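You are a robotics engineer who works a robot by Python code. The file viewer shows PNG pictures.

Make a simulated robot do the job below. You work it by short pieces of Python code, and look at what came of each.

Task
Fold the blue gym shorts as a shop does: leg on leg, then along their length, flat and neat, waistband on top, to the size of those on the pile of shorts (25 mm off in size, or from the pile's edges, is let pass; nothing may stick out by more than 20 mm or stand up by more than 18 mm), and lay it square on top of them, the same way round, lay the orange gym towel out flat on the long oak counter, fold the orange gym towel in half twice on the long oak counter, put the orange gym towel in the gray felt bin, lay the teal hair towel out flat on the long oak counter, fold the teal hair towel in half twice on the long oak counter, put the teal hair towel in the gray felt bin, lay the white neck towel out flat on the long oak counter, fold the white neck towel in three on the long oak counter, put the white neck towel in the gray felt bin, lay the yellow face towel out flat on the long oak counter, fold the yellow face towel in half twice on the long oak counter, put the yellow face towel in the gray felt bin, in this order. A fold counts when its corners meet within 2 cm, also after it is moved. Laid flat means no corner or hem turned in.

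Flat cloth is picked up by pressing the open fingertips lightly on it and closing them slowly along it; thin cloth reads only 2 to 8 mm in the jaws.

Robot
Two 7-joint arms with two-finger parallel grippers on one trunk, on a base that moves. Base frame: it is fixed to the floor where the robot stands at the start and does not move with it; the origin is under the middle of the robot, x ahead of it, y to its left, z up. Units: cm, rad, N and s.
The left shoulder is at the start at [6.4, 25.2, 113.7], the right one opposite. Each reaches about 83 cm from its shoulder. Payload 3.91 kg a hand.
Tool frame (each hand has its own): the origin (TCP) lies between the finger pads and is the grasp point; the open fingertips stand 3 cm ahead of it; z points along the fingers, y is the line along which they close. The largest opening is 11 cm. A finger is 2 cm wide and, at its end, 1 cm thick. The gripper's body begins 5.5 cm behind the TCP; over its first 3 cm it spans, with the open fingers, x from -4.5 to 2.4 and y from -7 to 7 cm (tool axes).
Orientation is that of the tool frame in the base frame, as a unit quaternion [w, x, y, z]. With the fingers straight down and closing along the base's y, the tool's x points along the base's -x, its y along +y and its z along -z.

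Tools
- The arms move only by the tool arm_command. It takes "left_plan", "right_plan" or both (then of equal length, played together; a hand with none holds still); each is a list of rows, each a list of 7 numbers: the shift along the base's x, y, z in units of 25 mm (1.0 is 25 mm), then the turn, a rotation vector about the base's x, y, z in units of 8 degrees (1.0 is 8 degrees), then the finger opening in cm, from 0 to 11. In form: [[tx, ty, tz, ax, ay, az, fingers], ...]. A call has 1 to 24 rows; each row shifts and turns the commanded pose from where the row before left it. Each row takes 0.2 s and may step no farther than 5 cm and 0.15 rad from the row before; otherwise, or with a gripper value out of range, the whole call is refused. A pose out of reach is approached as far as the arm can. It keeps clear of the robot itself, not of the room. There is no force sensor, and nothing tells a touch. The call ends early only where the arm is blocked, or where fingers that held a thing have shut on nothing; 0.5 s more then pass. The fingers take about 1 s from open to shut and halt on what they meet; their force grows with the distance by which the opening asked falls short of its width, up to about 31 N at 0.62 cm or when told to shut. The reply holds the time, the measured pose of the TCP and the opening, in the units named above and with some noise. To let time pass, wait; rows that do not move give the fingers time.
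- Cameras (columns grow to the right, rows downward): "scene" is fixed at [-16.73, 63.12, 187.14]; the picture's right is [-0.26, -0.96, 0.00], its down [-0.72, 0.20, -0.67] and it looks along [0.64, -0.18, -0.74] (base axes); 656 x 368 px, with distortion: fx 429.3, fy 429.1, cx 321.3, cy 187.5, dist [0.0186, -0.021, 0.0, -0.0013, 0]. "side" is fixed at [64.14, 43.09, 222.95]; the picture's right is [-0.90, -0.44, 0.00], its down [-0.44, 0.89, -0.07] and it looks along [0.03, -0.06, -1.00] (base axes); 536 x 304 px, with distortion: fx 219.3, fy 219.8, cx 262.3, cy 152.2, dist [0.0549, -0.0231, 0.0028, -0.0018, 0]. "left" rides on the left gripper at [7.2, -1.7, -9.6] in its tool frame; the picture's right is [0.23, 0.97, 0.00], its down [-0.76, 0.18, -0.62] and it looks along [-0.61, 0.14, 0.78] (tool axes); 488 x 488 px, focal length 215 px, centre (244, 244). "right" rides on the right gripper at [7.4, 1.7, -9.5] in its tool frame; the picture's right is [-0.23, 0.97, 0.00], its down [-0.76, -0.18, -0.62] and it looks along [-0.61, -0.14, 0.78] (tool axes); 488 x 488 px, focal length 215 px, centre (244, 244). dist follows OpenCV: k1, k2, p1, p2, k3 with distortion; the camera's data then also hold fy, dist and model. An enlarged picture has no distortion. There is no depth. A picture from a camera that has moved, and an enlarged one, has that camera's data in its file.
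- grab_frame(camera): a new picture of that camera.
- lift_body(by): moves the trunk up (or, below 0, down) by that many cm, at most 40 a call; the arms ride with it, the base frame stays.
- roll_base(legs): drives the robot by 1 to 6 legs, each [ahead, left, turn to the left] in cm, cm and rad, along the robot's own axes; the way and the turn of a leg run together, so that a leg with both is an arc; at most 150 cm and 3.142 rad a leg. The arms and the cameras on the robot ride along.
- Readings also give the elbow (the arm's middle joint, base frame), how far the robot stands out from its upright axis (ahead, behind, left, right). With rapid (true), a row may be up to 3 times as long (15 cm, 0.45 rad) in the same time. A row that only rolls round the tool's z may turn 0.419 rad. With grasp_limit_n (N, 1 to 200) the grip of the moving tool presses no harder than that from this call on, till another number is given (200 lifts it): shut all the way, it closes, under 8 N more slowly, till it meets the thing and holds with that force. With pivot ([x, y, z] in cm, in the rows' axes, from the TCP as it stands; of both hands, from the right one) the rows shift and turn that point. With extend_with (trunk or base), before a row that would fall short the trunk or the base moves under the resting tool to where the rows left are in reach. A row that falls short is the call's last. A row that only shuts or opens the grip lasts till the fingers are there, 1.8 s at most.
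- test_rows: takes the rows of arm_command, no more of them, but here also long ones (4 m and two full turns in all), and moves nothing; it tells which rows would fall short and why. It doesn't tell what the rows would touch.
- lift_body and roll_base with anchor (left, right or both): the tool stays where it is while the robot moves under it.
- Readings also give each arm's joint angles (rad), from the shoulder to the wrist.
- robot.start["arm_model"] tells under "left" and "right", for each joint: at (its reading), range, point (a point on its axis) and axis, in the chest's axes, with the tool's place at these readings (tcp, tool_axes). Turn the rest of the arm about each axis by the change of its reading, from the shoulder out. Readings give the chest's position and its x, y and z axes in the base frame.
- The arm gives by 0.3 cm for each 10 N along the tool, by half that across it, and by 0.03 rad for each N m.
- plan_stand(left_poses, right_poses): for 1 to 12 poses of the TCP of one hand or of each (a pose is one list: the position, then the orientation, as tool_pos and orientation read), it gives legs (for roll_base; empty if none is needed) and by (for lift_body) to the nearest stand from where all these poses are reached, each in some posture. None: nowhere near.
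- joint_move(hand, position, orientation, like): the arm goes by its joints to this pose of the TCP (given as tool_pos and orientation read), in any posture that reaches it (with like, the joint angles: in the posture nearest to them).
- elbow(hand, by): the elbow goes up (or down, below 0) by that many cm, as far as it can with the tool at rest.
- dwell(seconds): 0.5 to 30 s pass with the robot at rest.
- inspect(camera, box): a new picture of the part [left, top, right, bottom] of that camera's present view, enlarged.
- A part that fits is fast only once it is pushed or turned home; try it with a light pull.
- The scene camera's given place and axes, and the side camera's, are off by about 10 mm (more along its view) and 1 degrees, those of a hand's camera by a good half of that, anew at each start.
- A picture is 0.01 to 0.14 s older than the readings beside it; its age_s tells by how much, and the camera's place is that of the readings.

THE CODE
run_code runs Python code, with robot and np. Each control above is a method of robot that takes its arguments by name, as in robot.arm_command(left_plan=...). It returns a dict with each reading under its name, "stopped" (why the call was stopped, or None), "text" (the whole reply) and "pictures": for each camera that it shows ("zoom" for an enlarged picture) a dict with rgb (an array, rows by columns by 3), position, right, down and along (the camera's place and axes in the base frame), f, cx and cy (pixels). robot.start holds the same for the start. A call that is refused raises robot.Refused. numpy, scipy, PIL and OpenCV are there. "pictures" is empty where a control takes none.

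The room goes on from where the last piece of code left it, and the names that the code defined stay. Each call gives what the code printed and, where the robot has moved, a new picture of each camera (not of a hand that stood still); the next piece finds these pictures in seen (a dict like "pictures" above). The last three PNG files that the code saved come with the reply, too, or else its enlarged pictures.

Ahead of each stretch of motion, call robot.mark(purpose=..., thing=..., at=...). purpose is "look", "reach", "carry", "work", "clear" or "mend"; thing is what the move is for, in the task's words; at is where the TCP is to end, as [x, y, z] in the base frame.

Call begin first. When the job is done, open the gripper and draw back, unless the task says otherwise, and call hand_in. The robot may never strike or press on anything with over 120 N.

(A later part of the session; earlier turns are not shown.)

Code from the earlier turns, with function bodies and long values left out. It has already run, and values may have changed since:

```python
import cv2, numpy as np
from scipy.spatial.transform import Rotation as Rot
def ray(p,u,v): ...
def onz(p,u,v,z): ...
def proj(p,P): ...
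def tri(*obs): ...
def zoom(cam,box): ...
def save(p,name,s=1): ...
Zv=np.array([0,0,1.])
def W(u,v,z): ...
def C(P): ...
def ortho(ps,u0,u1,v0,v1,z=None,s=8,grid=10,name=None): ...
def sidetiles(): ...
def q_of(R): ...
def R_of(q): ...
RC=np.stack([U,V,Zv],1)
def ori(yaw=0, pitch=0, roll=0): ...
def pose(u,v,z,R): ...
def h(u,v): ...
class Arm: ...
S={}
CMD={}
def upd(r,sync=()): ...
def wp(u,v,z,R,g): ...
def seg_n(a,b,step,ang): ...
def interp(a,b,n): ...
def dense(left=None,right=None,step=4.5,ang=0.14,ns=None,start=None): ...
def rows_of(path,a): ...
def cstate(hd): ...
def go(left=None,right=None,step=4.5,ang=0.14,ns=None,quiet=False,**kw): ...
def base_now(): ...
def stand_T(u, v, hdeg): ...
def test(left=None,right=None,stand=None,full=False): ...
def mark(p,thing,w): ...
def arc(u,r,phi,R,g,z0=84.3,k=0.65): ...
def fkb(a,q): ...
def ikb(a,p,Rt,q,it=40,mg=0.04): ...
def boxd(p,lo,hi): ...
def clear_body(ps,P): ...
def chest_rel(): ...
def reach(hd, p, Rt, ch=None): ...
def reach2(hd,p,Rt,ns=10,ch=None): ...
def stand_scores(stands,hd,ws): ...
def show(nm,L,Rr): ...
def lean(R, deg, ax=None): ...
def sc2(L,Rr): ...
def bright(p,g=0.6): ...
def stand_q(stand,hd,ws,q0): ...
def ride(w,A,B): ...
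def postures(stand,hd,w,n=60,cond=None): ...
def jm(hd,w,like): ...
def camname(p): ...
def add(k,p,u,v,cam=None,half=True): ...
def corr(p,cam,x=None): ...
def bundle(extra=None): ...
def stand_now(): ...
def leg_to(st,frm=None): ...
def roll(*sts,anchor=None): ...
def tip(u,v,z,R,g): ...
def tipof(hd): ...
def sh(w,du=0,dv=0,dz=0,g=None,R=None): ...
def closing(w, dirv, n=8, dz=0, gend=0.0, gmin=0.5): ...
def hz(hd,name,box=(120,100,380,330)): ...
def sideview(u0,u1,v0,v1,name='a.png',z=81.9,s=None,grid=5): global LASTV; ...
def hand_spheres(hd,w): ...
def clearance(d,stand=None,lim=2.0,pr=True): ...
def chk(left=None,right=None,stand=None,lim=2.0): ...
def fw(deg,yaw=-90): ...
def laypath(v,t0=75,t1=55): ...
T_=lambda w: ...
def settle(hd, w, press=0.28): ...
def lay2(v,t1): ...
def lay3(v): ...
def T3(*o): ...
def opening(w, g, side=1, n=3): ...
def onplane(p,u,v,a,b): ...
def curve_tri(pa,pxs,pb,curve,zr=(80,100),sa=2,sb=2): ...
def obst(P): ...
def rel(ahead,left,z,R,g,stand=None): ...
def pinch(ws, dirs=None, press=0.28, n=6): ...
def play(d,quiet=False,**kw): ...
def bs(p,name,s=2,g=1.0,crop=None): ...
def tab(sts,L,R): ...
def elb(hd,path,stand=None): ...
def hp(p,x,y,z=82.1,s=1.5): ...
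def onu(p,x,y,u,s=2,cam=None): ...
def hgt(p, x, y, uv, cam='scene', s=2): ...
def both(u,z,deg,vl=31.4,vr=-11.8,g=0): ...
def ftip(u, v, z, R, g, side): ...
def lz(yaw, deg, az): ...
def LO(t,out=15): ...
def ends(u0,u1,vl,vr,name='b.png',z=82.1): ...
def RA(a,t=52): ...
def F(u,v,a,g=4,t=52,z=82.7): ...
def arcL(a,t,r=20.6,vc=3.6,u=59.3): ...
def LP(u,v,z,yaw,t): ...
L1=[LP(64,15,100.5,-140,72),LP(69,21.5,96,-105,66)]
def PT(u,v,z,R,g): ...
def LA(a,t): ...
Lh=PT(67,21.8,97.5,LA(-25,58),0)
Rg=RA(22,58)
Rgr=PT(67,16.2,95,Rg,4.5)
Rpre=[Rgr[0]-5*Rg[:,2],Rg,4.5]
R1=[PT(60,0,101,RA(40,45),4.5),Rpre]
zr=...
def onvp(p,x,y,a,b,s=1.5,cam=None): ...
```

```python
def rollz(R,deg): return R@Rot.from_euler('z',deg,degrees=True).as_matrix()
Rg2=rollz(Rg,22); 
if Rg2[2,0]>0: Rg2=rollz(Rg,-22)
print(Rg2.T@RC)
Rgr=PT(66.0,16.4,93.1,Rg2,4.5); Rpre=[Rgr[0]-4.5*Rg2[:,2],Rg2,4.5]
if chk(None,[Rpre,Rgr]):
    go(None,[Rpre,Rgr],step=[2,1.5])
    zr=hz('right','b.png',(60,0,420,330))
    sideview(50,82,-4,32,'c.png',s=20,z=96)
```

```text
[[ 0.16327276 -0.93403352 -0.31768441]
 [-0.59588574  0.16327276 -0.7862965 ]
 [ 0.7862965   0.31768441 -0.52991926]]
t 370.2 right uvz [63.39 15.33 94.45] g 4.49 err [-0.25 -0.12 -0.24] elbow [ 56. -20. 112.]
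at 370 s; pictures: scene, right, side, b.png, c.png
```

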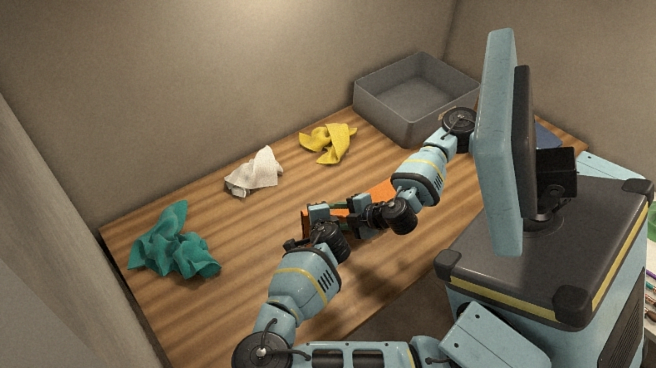

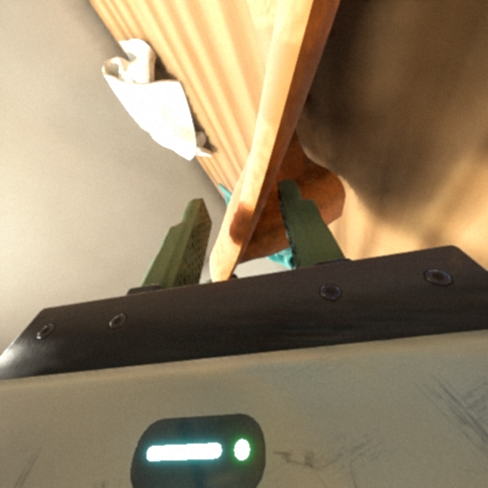

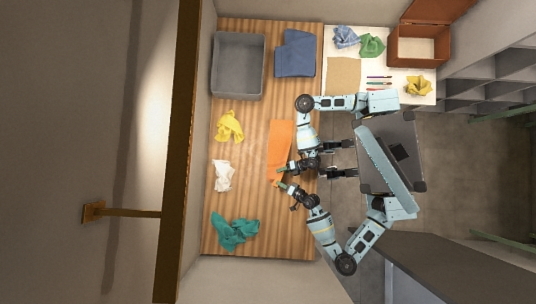

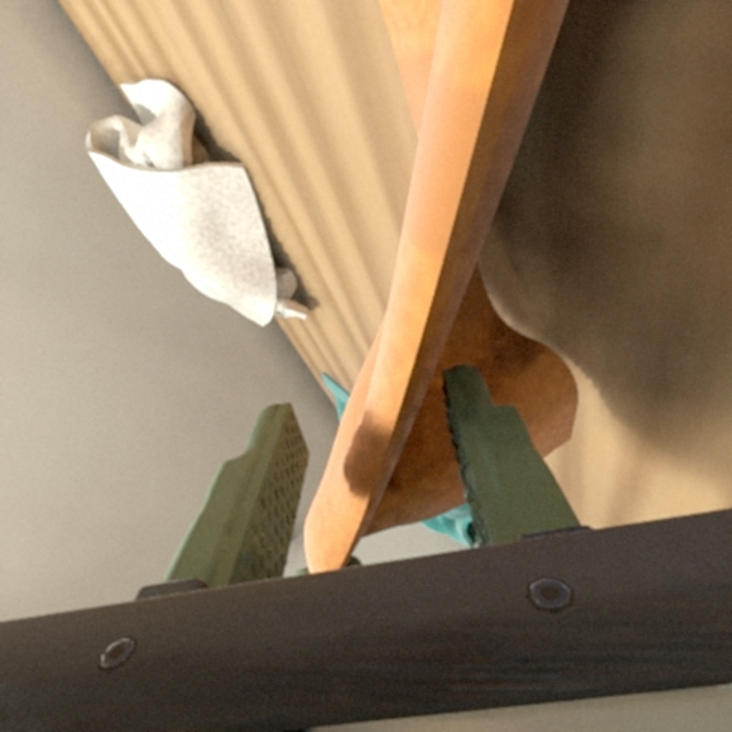

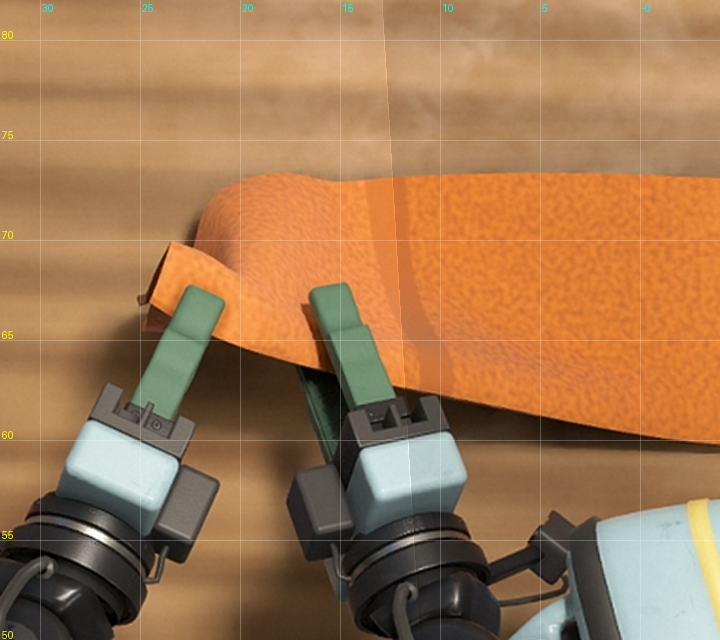

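```python
go(None,[sh(CMD['right'],g=2.2),sh(CMD['right'],g=0)],grasp_limit_n=14)
wl=CMD['left']
L1=[sh(wl,g=3.5),[wl[0]-5*wl[1][:,2],wl[1],4],PT(63,33,97,LA(-60,55),4.5)]
R1=[None,None,sh(CMD['right'],dz=3,dv=-0.5)]
if S['right_gripper_width']>0.3 and chk(L1,R1):
    go(L1,R1,step=3)
    robot.dwell(seconds=0.6)
    sideview(50,82,0,36,'c.png',s=20,z=90)
    zl=hz('left','a.png',(60,0,420,330))
    z=zoom('scene',[270,170,400,270]); bs(z,'b.png',1.5,1.3)
```

```text
t 372.9 right uvz [63.47 15.33 94.43] g 0.58 err [-0.17 -0.11 -0.26] elbow [ 56. -20. 112.]
t 376.1 left uvz [61.91 35.15 98.51] g 4.34 err [ 0.14  0.02 -0.21] elbow [ 26.  61. 114.]
t 376.1 right uvz [63.49 14.86 97.48] g 0.59 err [-0.15 -0.09 -0.21] elbow [ 56. -20. 113.]
at 377 s; pictures: scene, right, left, side, c.png, a.png, b.png
```

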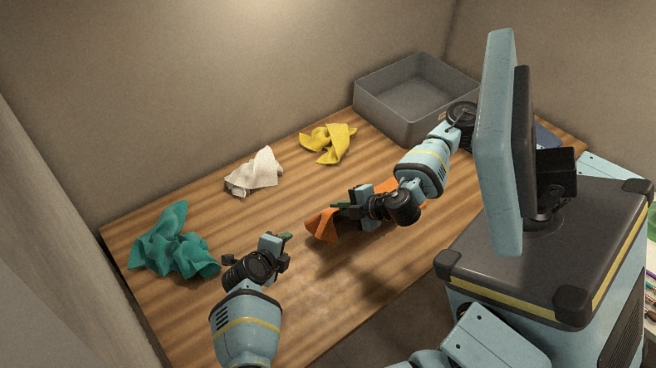

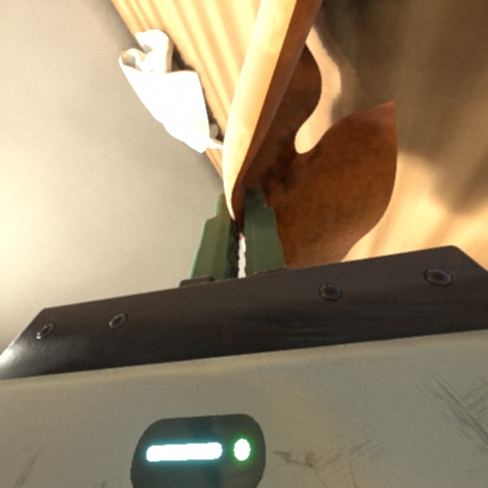

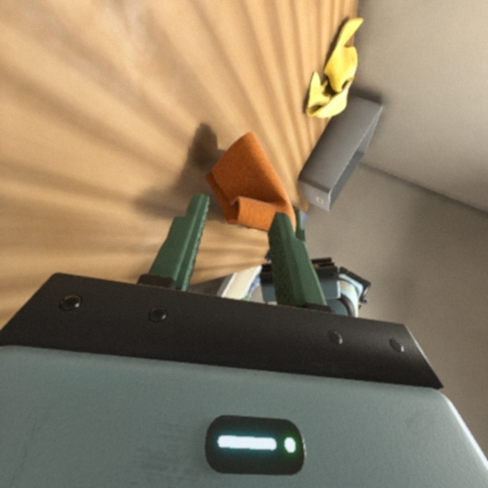

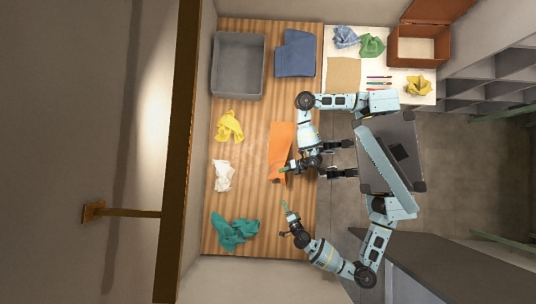

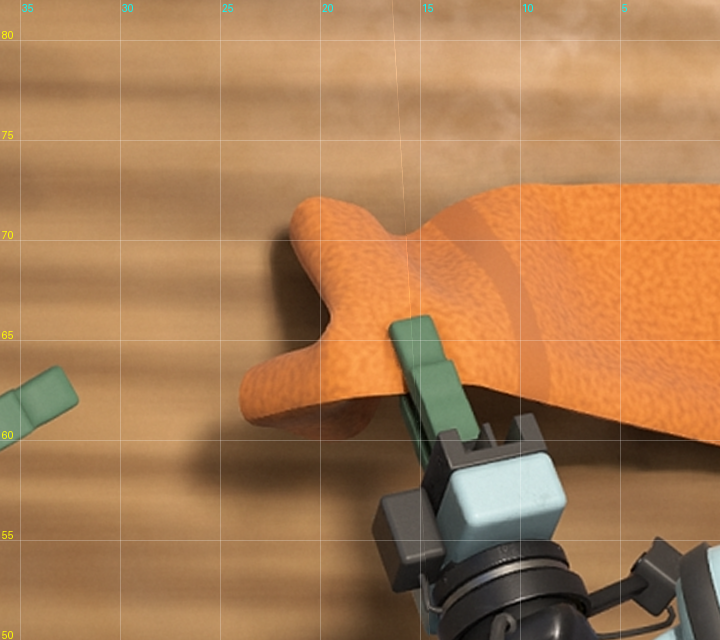

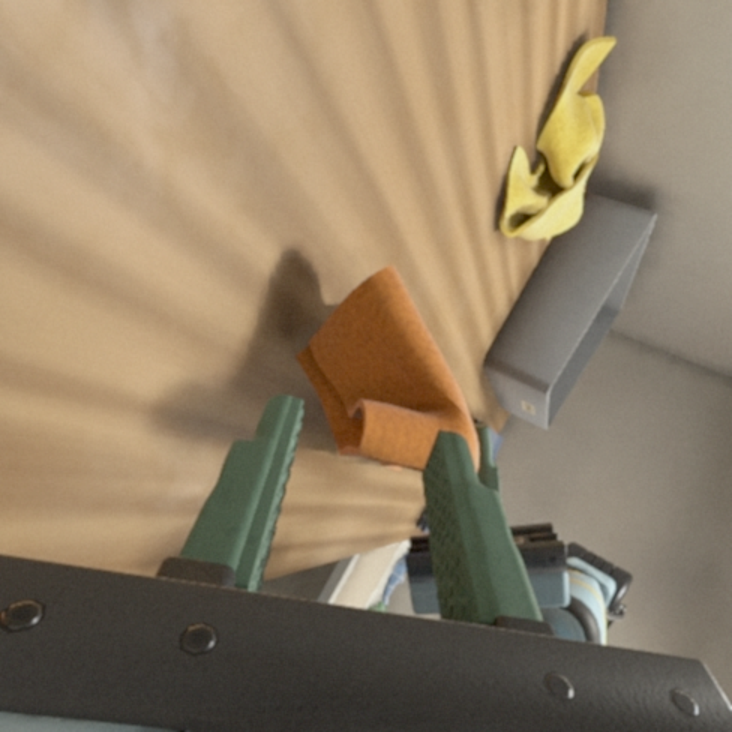

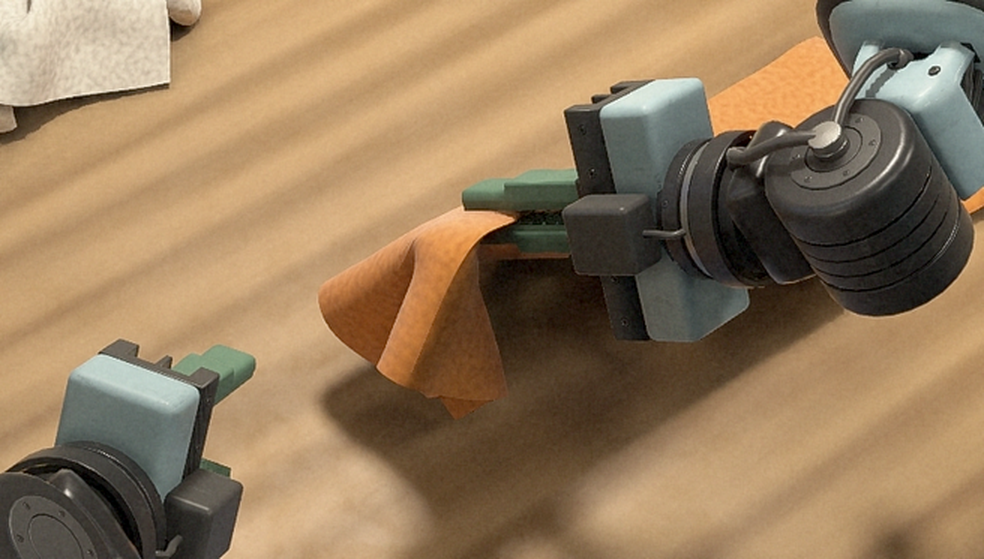

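```python
def T2(name,L,R,st):
    print(name,st,'|',test(L,R,st)[:260])
for st in ((3,3,0),(0,3,0),(-3,3,0)):
    c=st[1]
    # left near (camera to robot), right far (camera away)
    L=[tip(47,c+8,100,ori(0,0),6),tip(46.3,c,82,ori(0,0),6),tip(42,c+11,106,ori(0,0,10),0),tip(39.3,c-11,83,ori(0,0,20),0)]
    R=[tip(68,c-8,100,ori(120,0),6),tip(71.2,c,82,ori(180,-15),6),tip(66,c+11,106,ori(180,-15,-10),0),tip(64.2,c-11,83,ori(180,-5,-25),0)]
    print(st,'L',[round(float(stand_scores([st],'left',[w])[0])) for w in L],'R',[round(float(stand_scores([st],'right',[w])[0])) for w in R])
    L=[tip(41,c+9.3,83,fw(40,-90),5),tip(52,c+9.3,96,fw(20,-90),0),tip(64,c+9.3,84,fw(0,-90),0),tip(64,c+9.3,84,fw(-15,-90),0)]
    R=[tip(41,c-9.3,83,fw(40,90),5),tip(52,c-9.3,96,fw(20,90),0),tip(64,c-9.3,84,fw(0,90),0),tip(64,c-9.3,84,fw(-15,90),0)]
    print('   M2 L',[round(float(stand_scores([st],'left',[w])[0])) for w in L],'R',[round(float(stand_scores([st],'right',[w])[0])) for w in R])
```

```text
(3, 3, 0) L [11, 9, 4, 2] R [6, 5, 1, 12]
   M2 L [6, 12, 9, 6] R [6, 12, 9, 6]
(0, 3, 0) L [11, 9, 7, 2] R [-50, -51, -50, 12]
   M2 L [9, 12, 8, -52] R [9, 12, 8, -52]
(-3, 3, 0) L [11, 9, 8, 2] R [-53, -54, -52, 10]
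   M2 L [11, 12, 6, -54] R [12, 12, 6, -54]
at 377 s; pictures: none, as the robot has not moved
```

```python
Rn=rollz(RA(22,30),-10 if rollz(RA(22,30),10)[2,0]>0 else 10)
R1=[PT(66,14,104,rollz(RA(22,45),15 if rollz(RA(22,45),15)[2,0]<0 else -15),0),PT(66,12,115,RA(22,25),0)]
L1=[None,PT(62,33,103,LA(-62,65),4.5)]
if chk(L1,R1):
    mark('mend','orange gym towel',R1[-1]); go(L1,R1,step=2.5)
    robot.dwell(seconds=1.0)
    sideview(50,82,-6,30,'c.png',s=20,z=105)
    zl=hz('left','a.png',(60,0,420,330))
    z=zoom('scene',[270,120,440,270]); bs(z,'b.png',1.7,1.3)
```

```text
t 379.7 left uvz [ 60.89  35.31 104.08] g 4.34 err [ 0.17 -0.09 -0.19] elbow [ 24.  61. 113.]
t 379.7 right uvz [ 64.69  11.4  117.47] g 0.58 err [-0.13 -0.12 -0.25] elbow [ 54. -21. 126.]
at 382 s; pictures: scene, right, left, side, c.png, a.png, b.png
```

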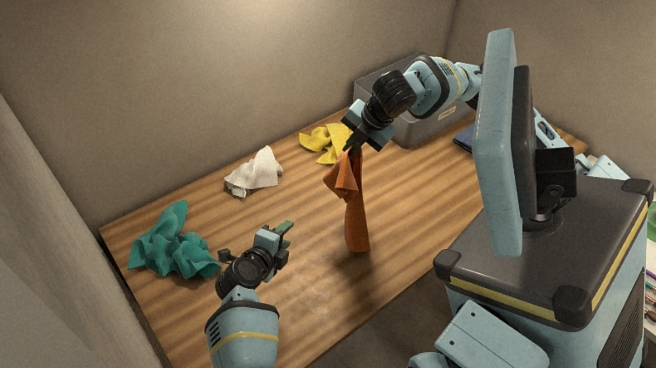

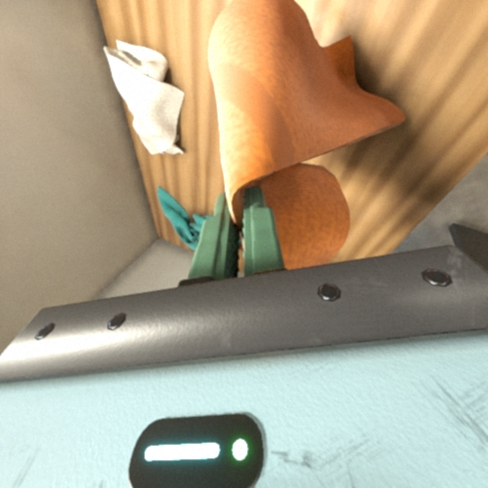

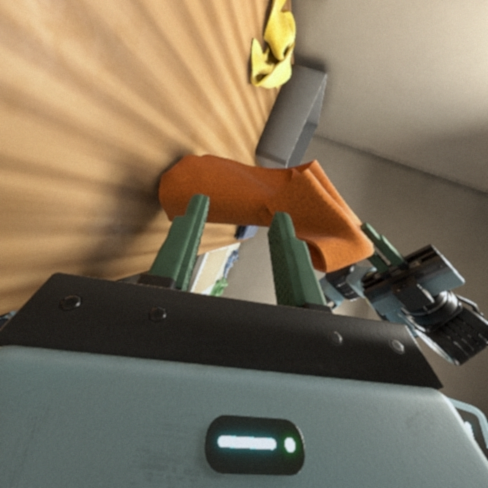

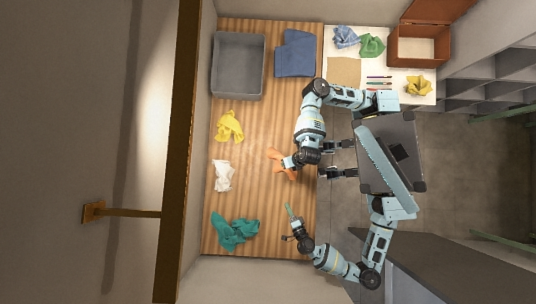

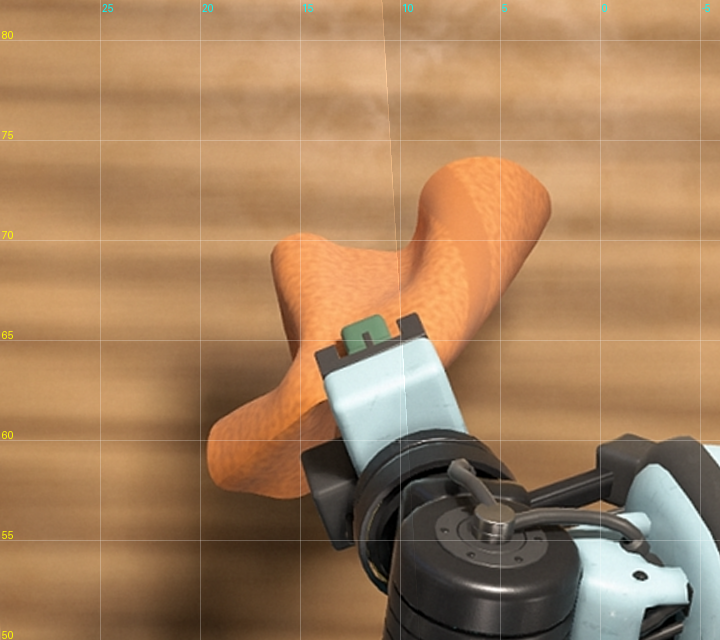

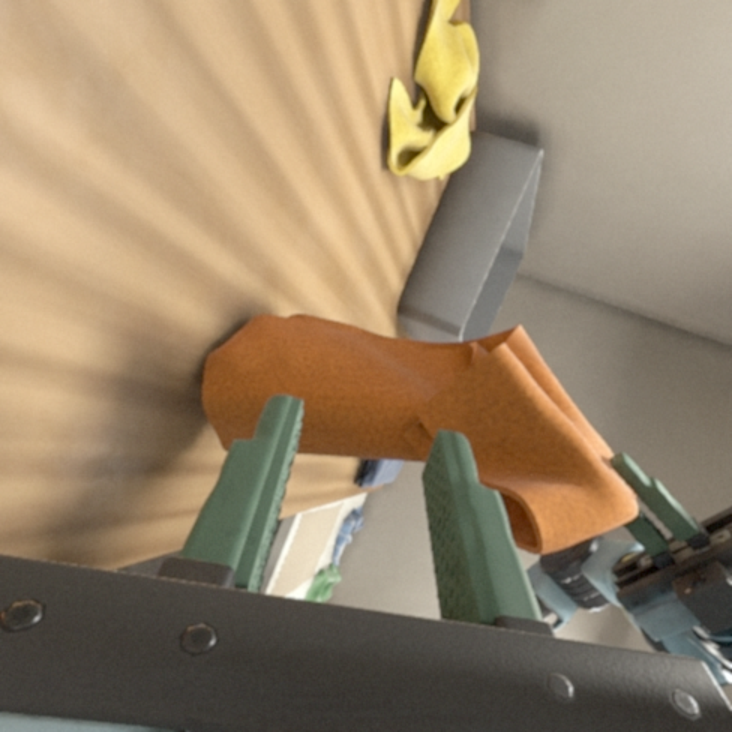

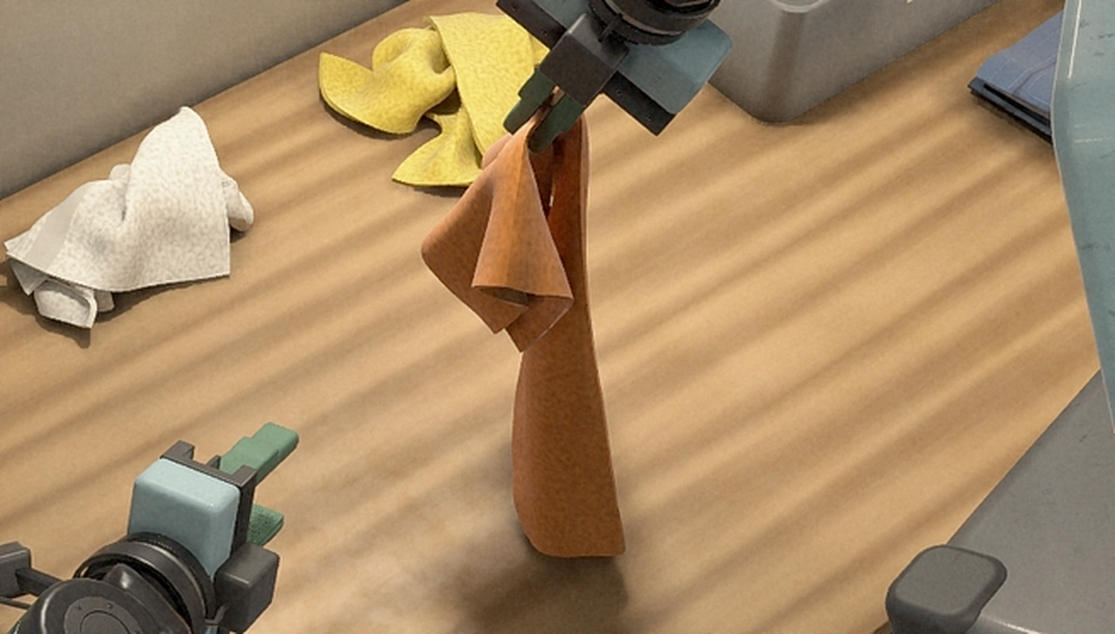

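```python
za=zoom('scene',[315,155,375,210]); bs(za,'a.png',1.7,1.5)
zb=zoom('left',[225,150,345,280]); bs(zb,'b.png',1.7,1.5)
pr=robot.grab_frame(camera='right')['pictures']['right']; bs(pr,'c.png',1.5,1.2,crop=(100,0,488,300))
```

```text
at 382 s; pictures: a.png, b.png, c.png
```

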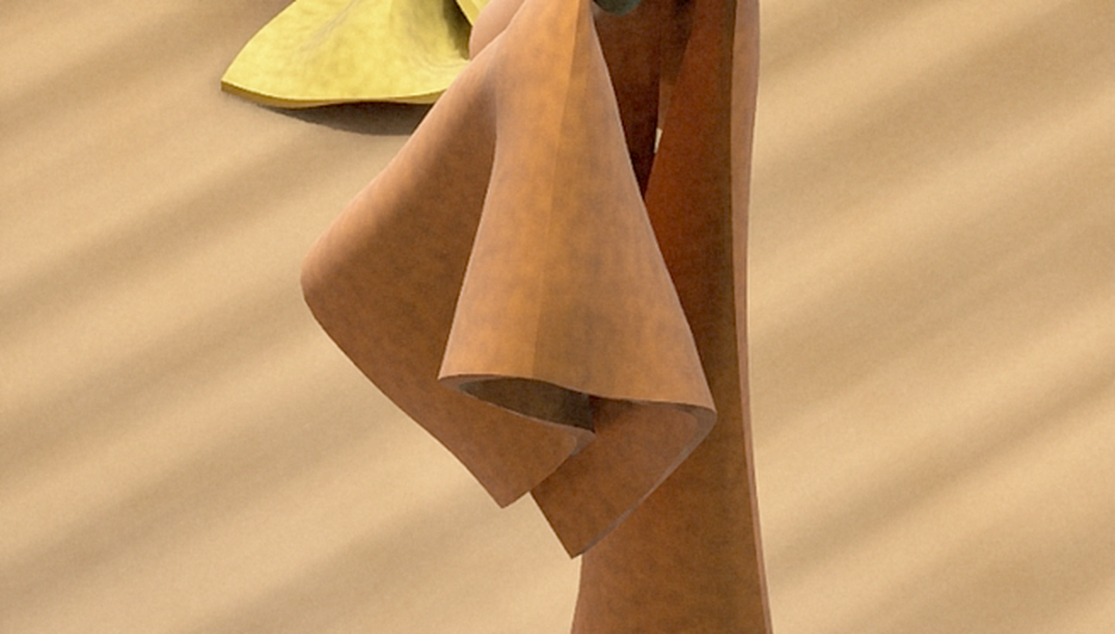

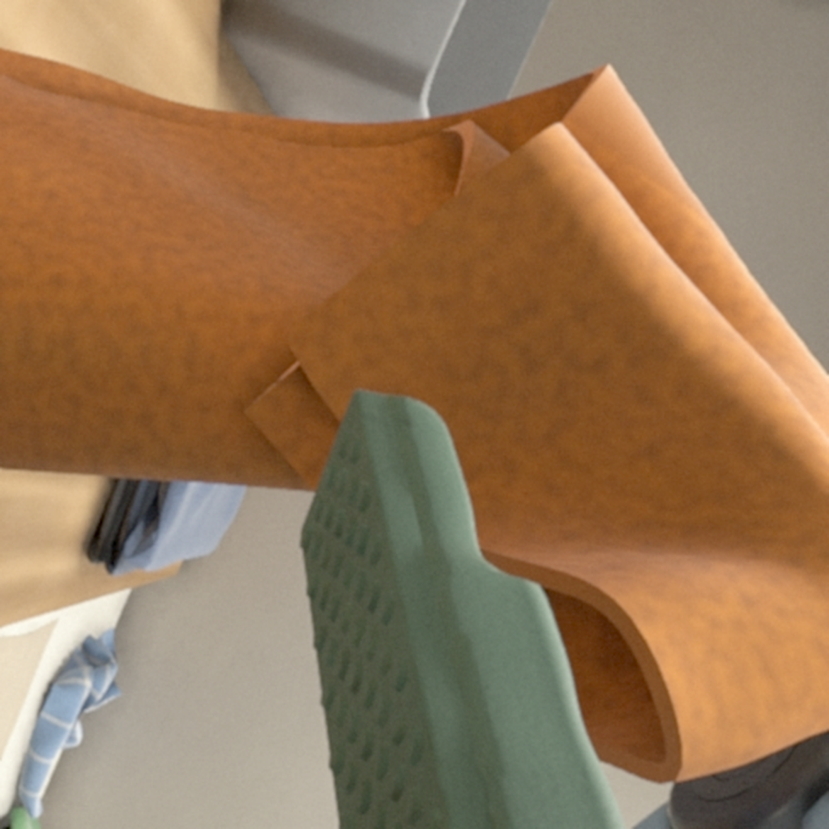

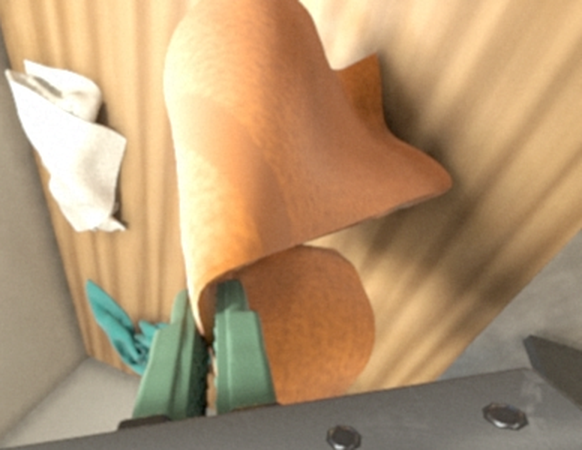

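```python
def TT(*obs):
    A=np.zeros((3,3));b=np.zeros(3);rs=[]
    for p,cam,x,y,s in obs:
        o,d=ray(corr(p,cam),(x+.5)/s-.5,(y+.5)/s-.5); d=d/np.linalg.norm(d); M=np.eye(3)-np.outer(d,d); A+=M;b+=M@o; rs.append((M,o))
    X=np.linalg.solve(A,b); return C(X).round(1),round(max(float(np.linalg.norm(M@(X-o))) for M,o in rs),2)
print('c1',TT((za,'scene',503,508,1.7),(zb,'left',290,342,1.7)))
print('c2',TT((za,'scene',574,559,1.7),(zb,'left',246,410,1.7)))
print('lobe1',TT((za,'scene',302,280,1.7),(zb,'left',560,124,1.7)))
print('lobe mid',TT((za,'scene',440,380,1.7),(zb,'left',600,590,1.7)))
```

```text
c1 (array([ 64. ,  14.5, 100.3]), 0.08)
c2 (array([62.1, 13.9, 99.9]), 0.08)
lobe1 (array([ 70.2,  15.8, 103.9]), 0.39)
lobe mid (array([ 61.9,  18.3, 109. ]), 0.03)
at 382 s; pictures: none, as the robot has not moved
```

```python
R1=[PT(64,19,106,RA(40,28),0),PT(61,26,95,RA(55,32),0)]
L1=[PT(55,40,102,LA(-45,45),4.5),None]
if chk(L1,R1):
    go(L1,R1,step=2.5)
    sideview(48,82,-10,36,'c.png',s=20)
    z=zoom('scene',[270,150,440,290]); bs(z,'b.png',1.7,1.3)
```

```text
t 384.6 left uvz [ 53.64  41.41 103.86] g 4.34 err [ 0.14 -0.09 -0.26] elbow [ 16.  63. 114.]
t 384.6 right uvz [59.89 24.58 97.26] g 0.58 err [-0.2  -0.11 -0.28] elbow [ 56. -14. 115.]
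at 385 s; pictures: scene, right, left, side, c.png, b.png
```

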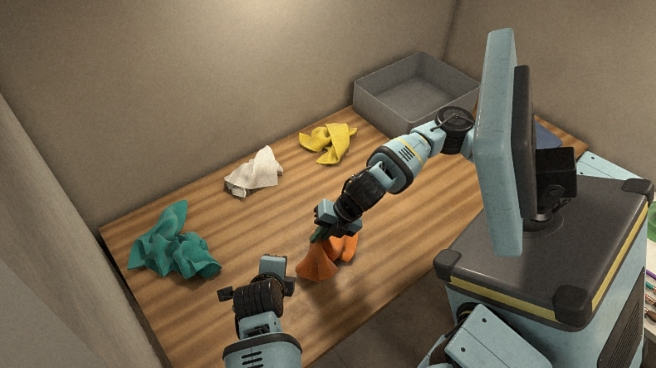

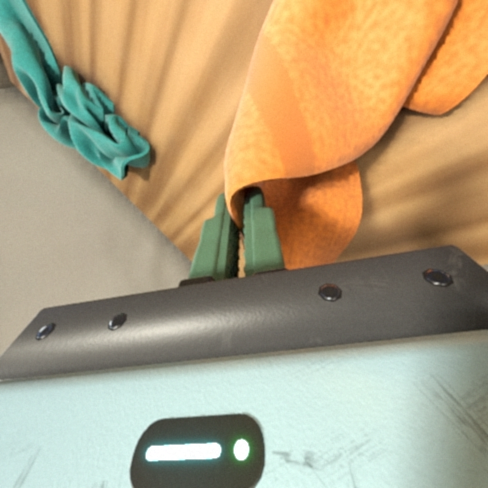

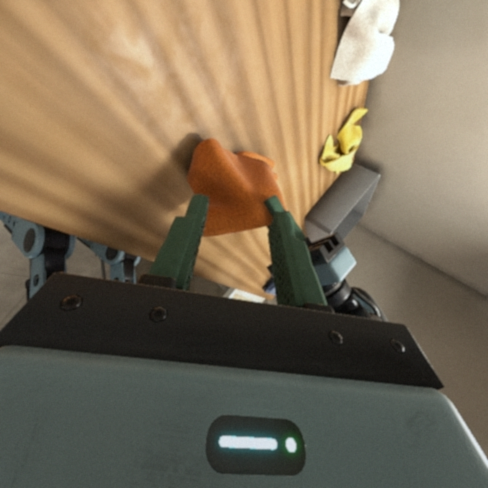

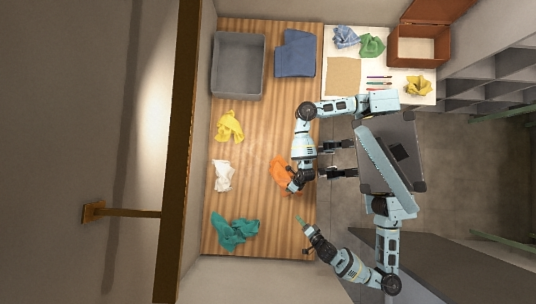

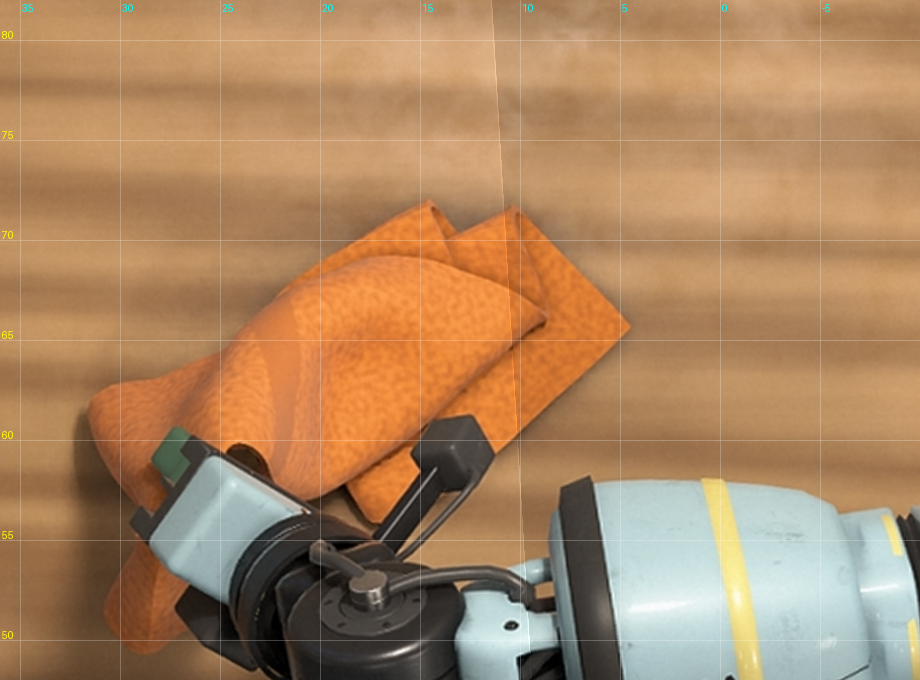

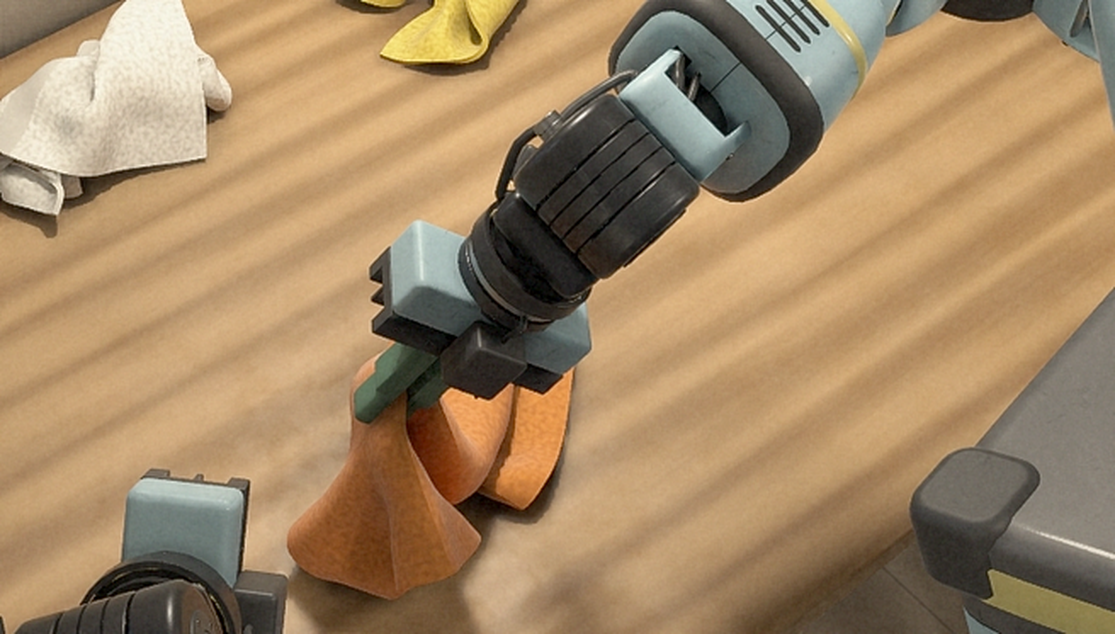

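```python
w=PT(60,27,89,RA(55,32),0)
R1=[w,sh(w,g=4),PT(58,24,97,RA(55,25),4.5),tip(68,9,97,ori(125,0),4.5)]
L1=[None,None,None,tip(58,34,100,LA(-30,25),4.5)]
if chk(L1,R1):
    mark('clear','orange gym towel',R1[-1]); go(L1,R1,step=[2.5,2,3,4.5])
    roll((4.5,3,2))
    sideview(48,82,-6,36,'c.png',s=20)
    zr=hz('right','b.png',(100,60,400,330))
```

```text
t 388.4 left uvz [ 57.08  34.56 102.5 ] g 4.34 err [ 0.18 -0.07 -0.22] elbow [ 28.  60. 118.]
t 388.4 right uvz [67.87  8.76 99.78] g 4.48 err [-0.13 -0.24 -0.22] elbow [ 56. -20. 117.]
t 390.0 None stand (np.float64(4.57), np.float64(3.08), np.float64(2.35)) chest [  9.1   3.  114.5]
left uvz [ 52.14  28.79 102.48] g 4.34 err [0. 0. 0.] elbow [ 26.  57. 118.]
right uvz [59.76  2.03 99.76] g 4.48 err [0. 0. 0.] elbow [ 45. -25. 117.]
at 390 s; pictures: scene, right, left, side, c.png, b.png
```

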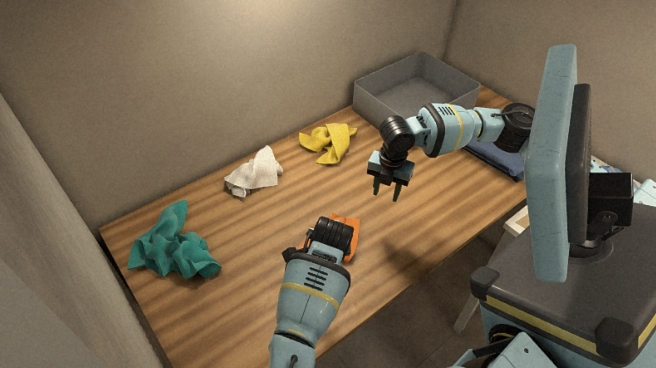

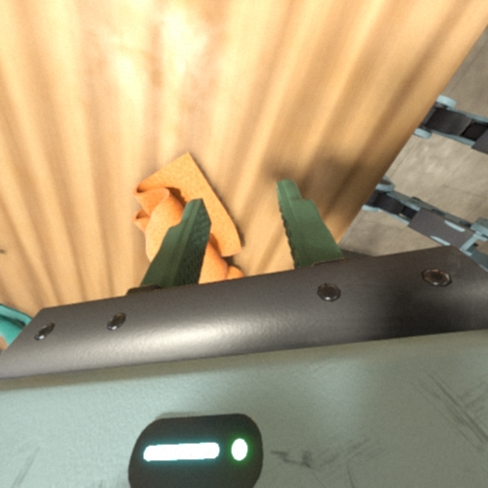

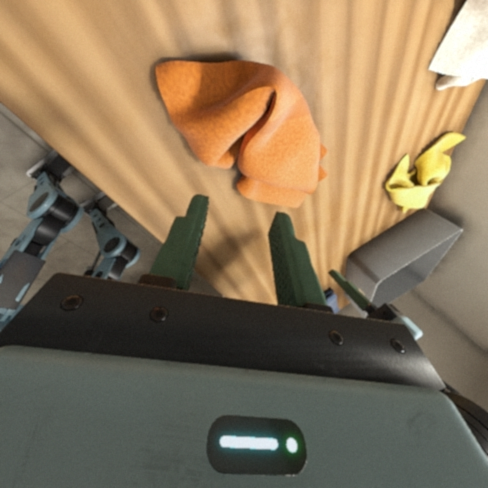

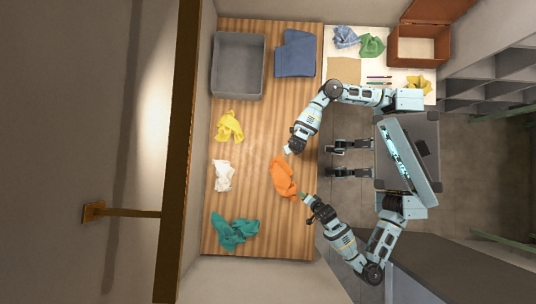

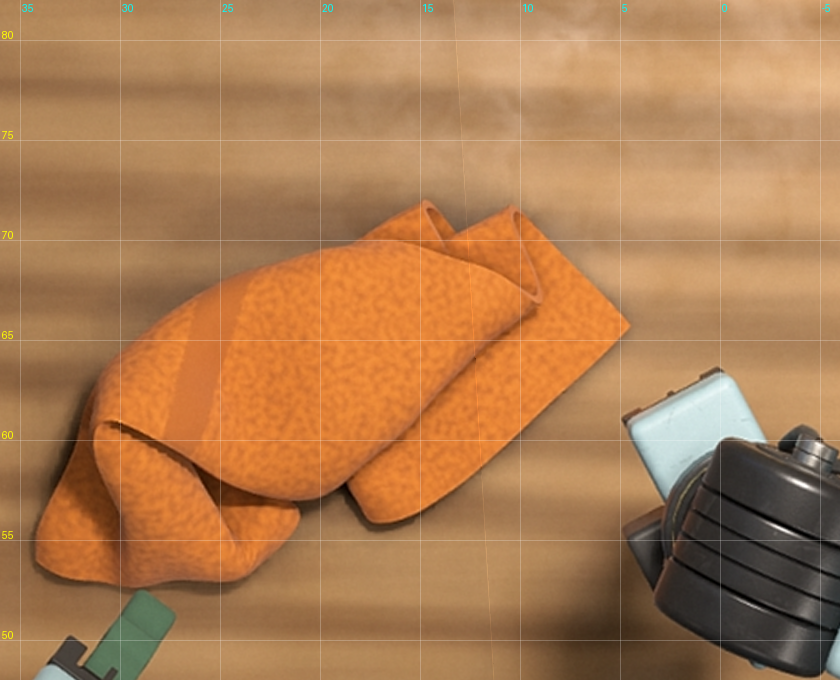

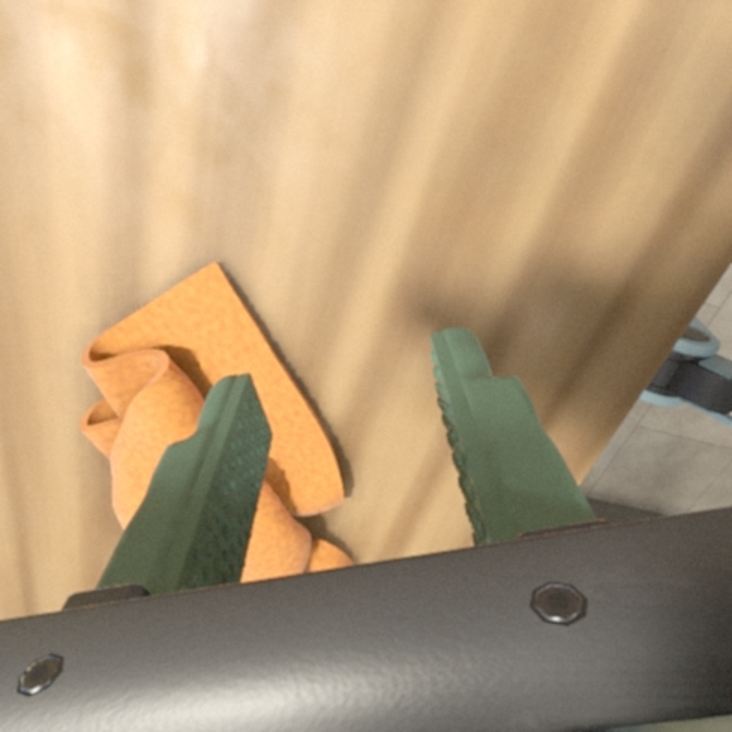

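```python
Dc=np.array([65.7,4.5]); an=np.radians(46); eL=np.array([np.cos(an),np.sin(an)]); eS=np.array([-eL[1],eL[0]])
pc_=Dc+eS*3.5+eL*1.25; Rg=ori(46,0); print(pc_)
L1=[tip(60,16,96,ori(10,5),4.4),tip(*pc_,86,Rg,4.4),tip(*pc_,81.7,Rg,4.4)]
R1=[tip(55,-18,99,RA(35,25),4.5),tip(53,-22,98,RA(40,35),4.5)]
if chk(L1,R1):
    mark('mend','orange gym towel',L1[-1]); go(L1,R1,step=[4.5,4,1.4])
    zl=hz('left','a.png',(100,100,400,330))
```

```text
[64.05063366  7.83047905]
t 397.0 left uvz [64.02  7.9  85.05] g 4.34 err [-0.03  0.07  0.35] elbow [ 43.  29. 111.]
t 397.0 right uvz [ 51.59 -23.18 100.55] g 4.48 err [-0.09 -0.08  0.09] elbow [ 23. -54. 114.]
at 397 s; pictures: scene, right, left, side, a.png
```

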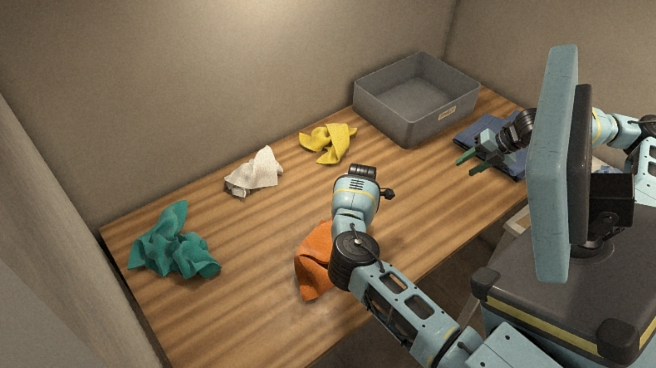

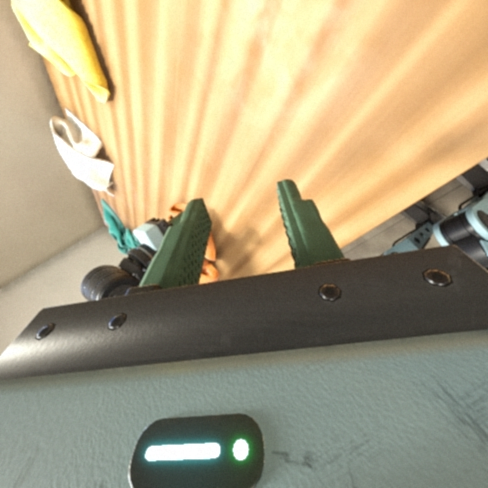

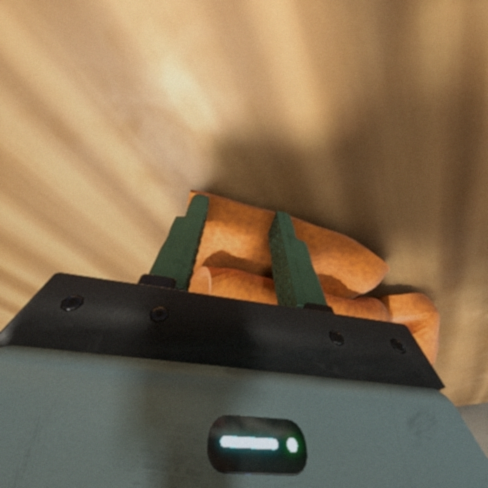

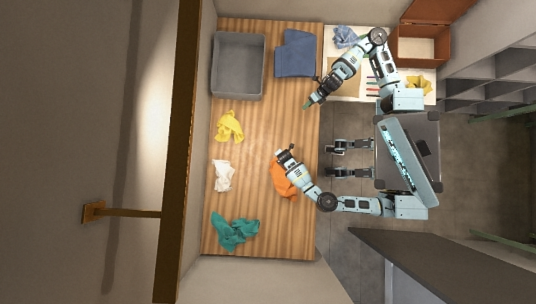

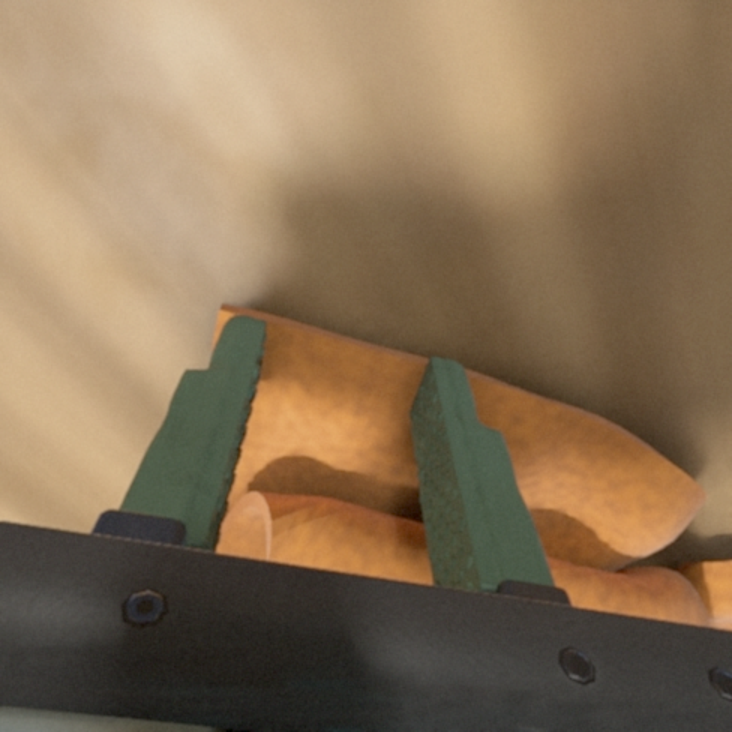

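```python
pinch({'left':CMD['left']})
L1=[tip(64,8,89,Rg,0),tip(62,9,105,lz(5,8,-35),0),tip(59,8,121,lz(-35,28,-35),0),tip(58,6,137,lz(-70,52,-35),0)]
L2=[tip(58,8,129,lz(-80,40,-38),0)]
if S['left_gripper_width']>0.25 and chk(L1+L2,None):
    go(L1,None,step=3.5); robot.dwell(seconds=1.0); go(L2,None,step=2.0); robot.dwell(seconds=2.5)
    z=zoom('scene',[270,90,470,290]); bs(z,'a.png',1.7,1.4)
    sideview(44,78,-10,25,'b.png',s=20)
    zr=hz('right','c.png',(100,100,400,330))
```

```text
t 404.5 left uvz [64.04  7.8  85.09] g 0.80 err [-0.01 -0.03  0.32] elbow [ 43.  29. 111.] tip [64.04  7.81 82.09]
t 409.3 left uvz [ 56.03   7.47 139.47] g 0.38 err [-0.03  0.11  0.07] elbow [ 35.  39. 133.]
t 412.1 left uvz [ 56.57   9.26 131.78] g 0.38 err [0.09 0.07 0.08] elbow [ 36.  41. 130.]
at 415 s; pictures: scene, left, side, a.png, b.png, c.png
```

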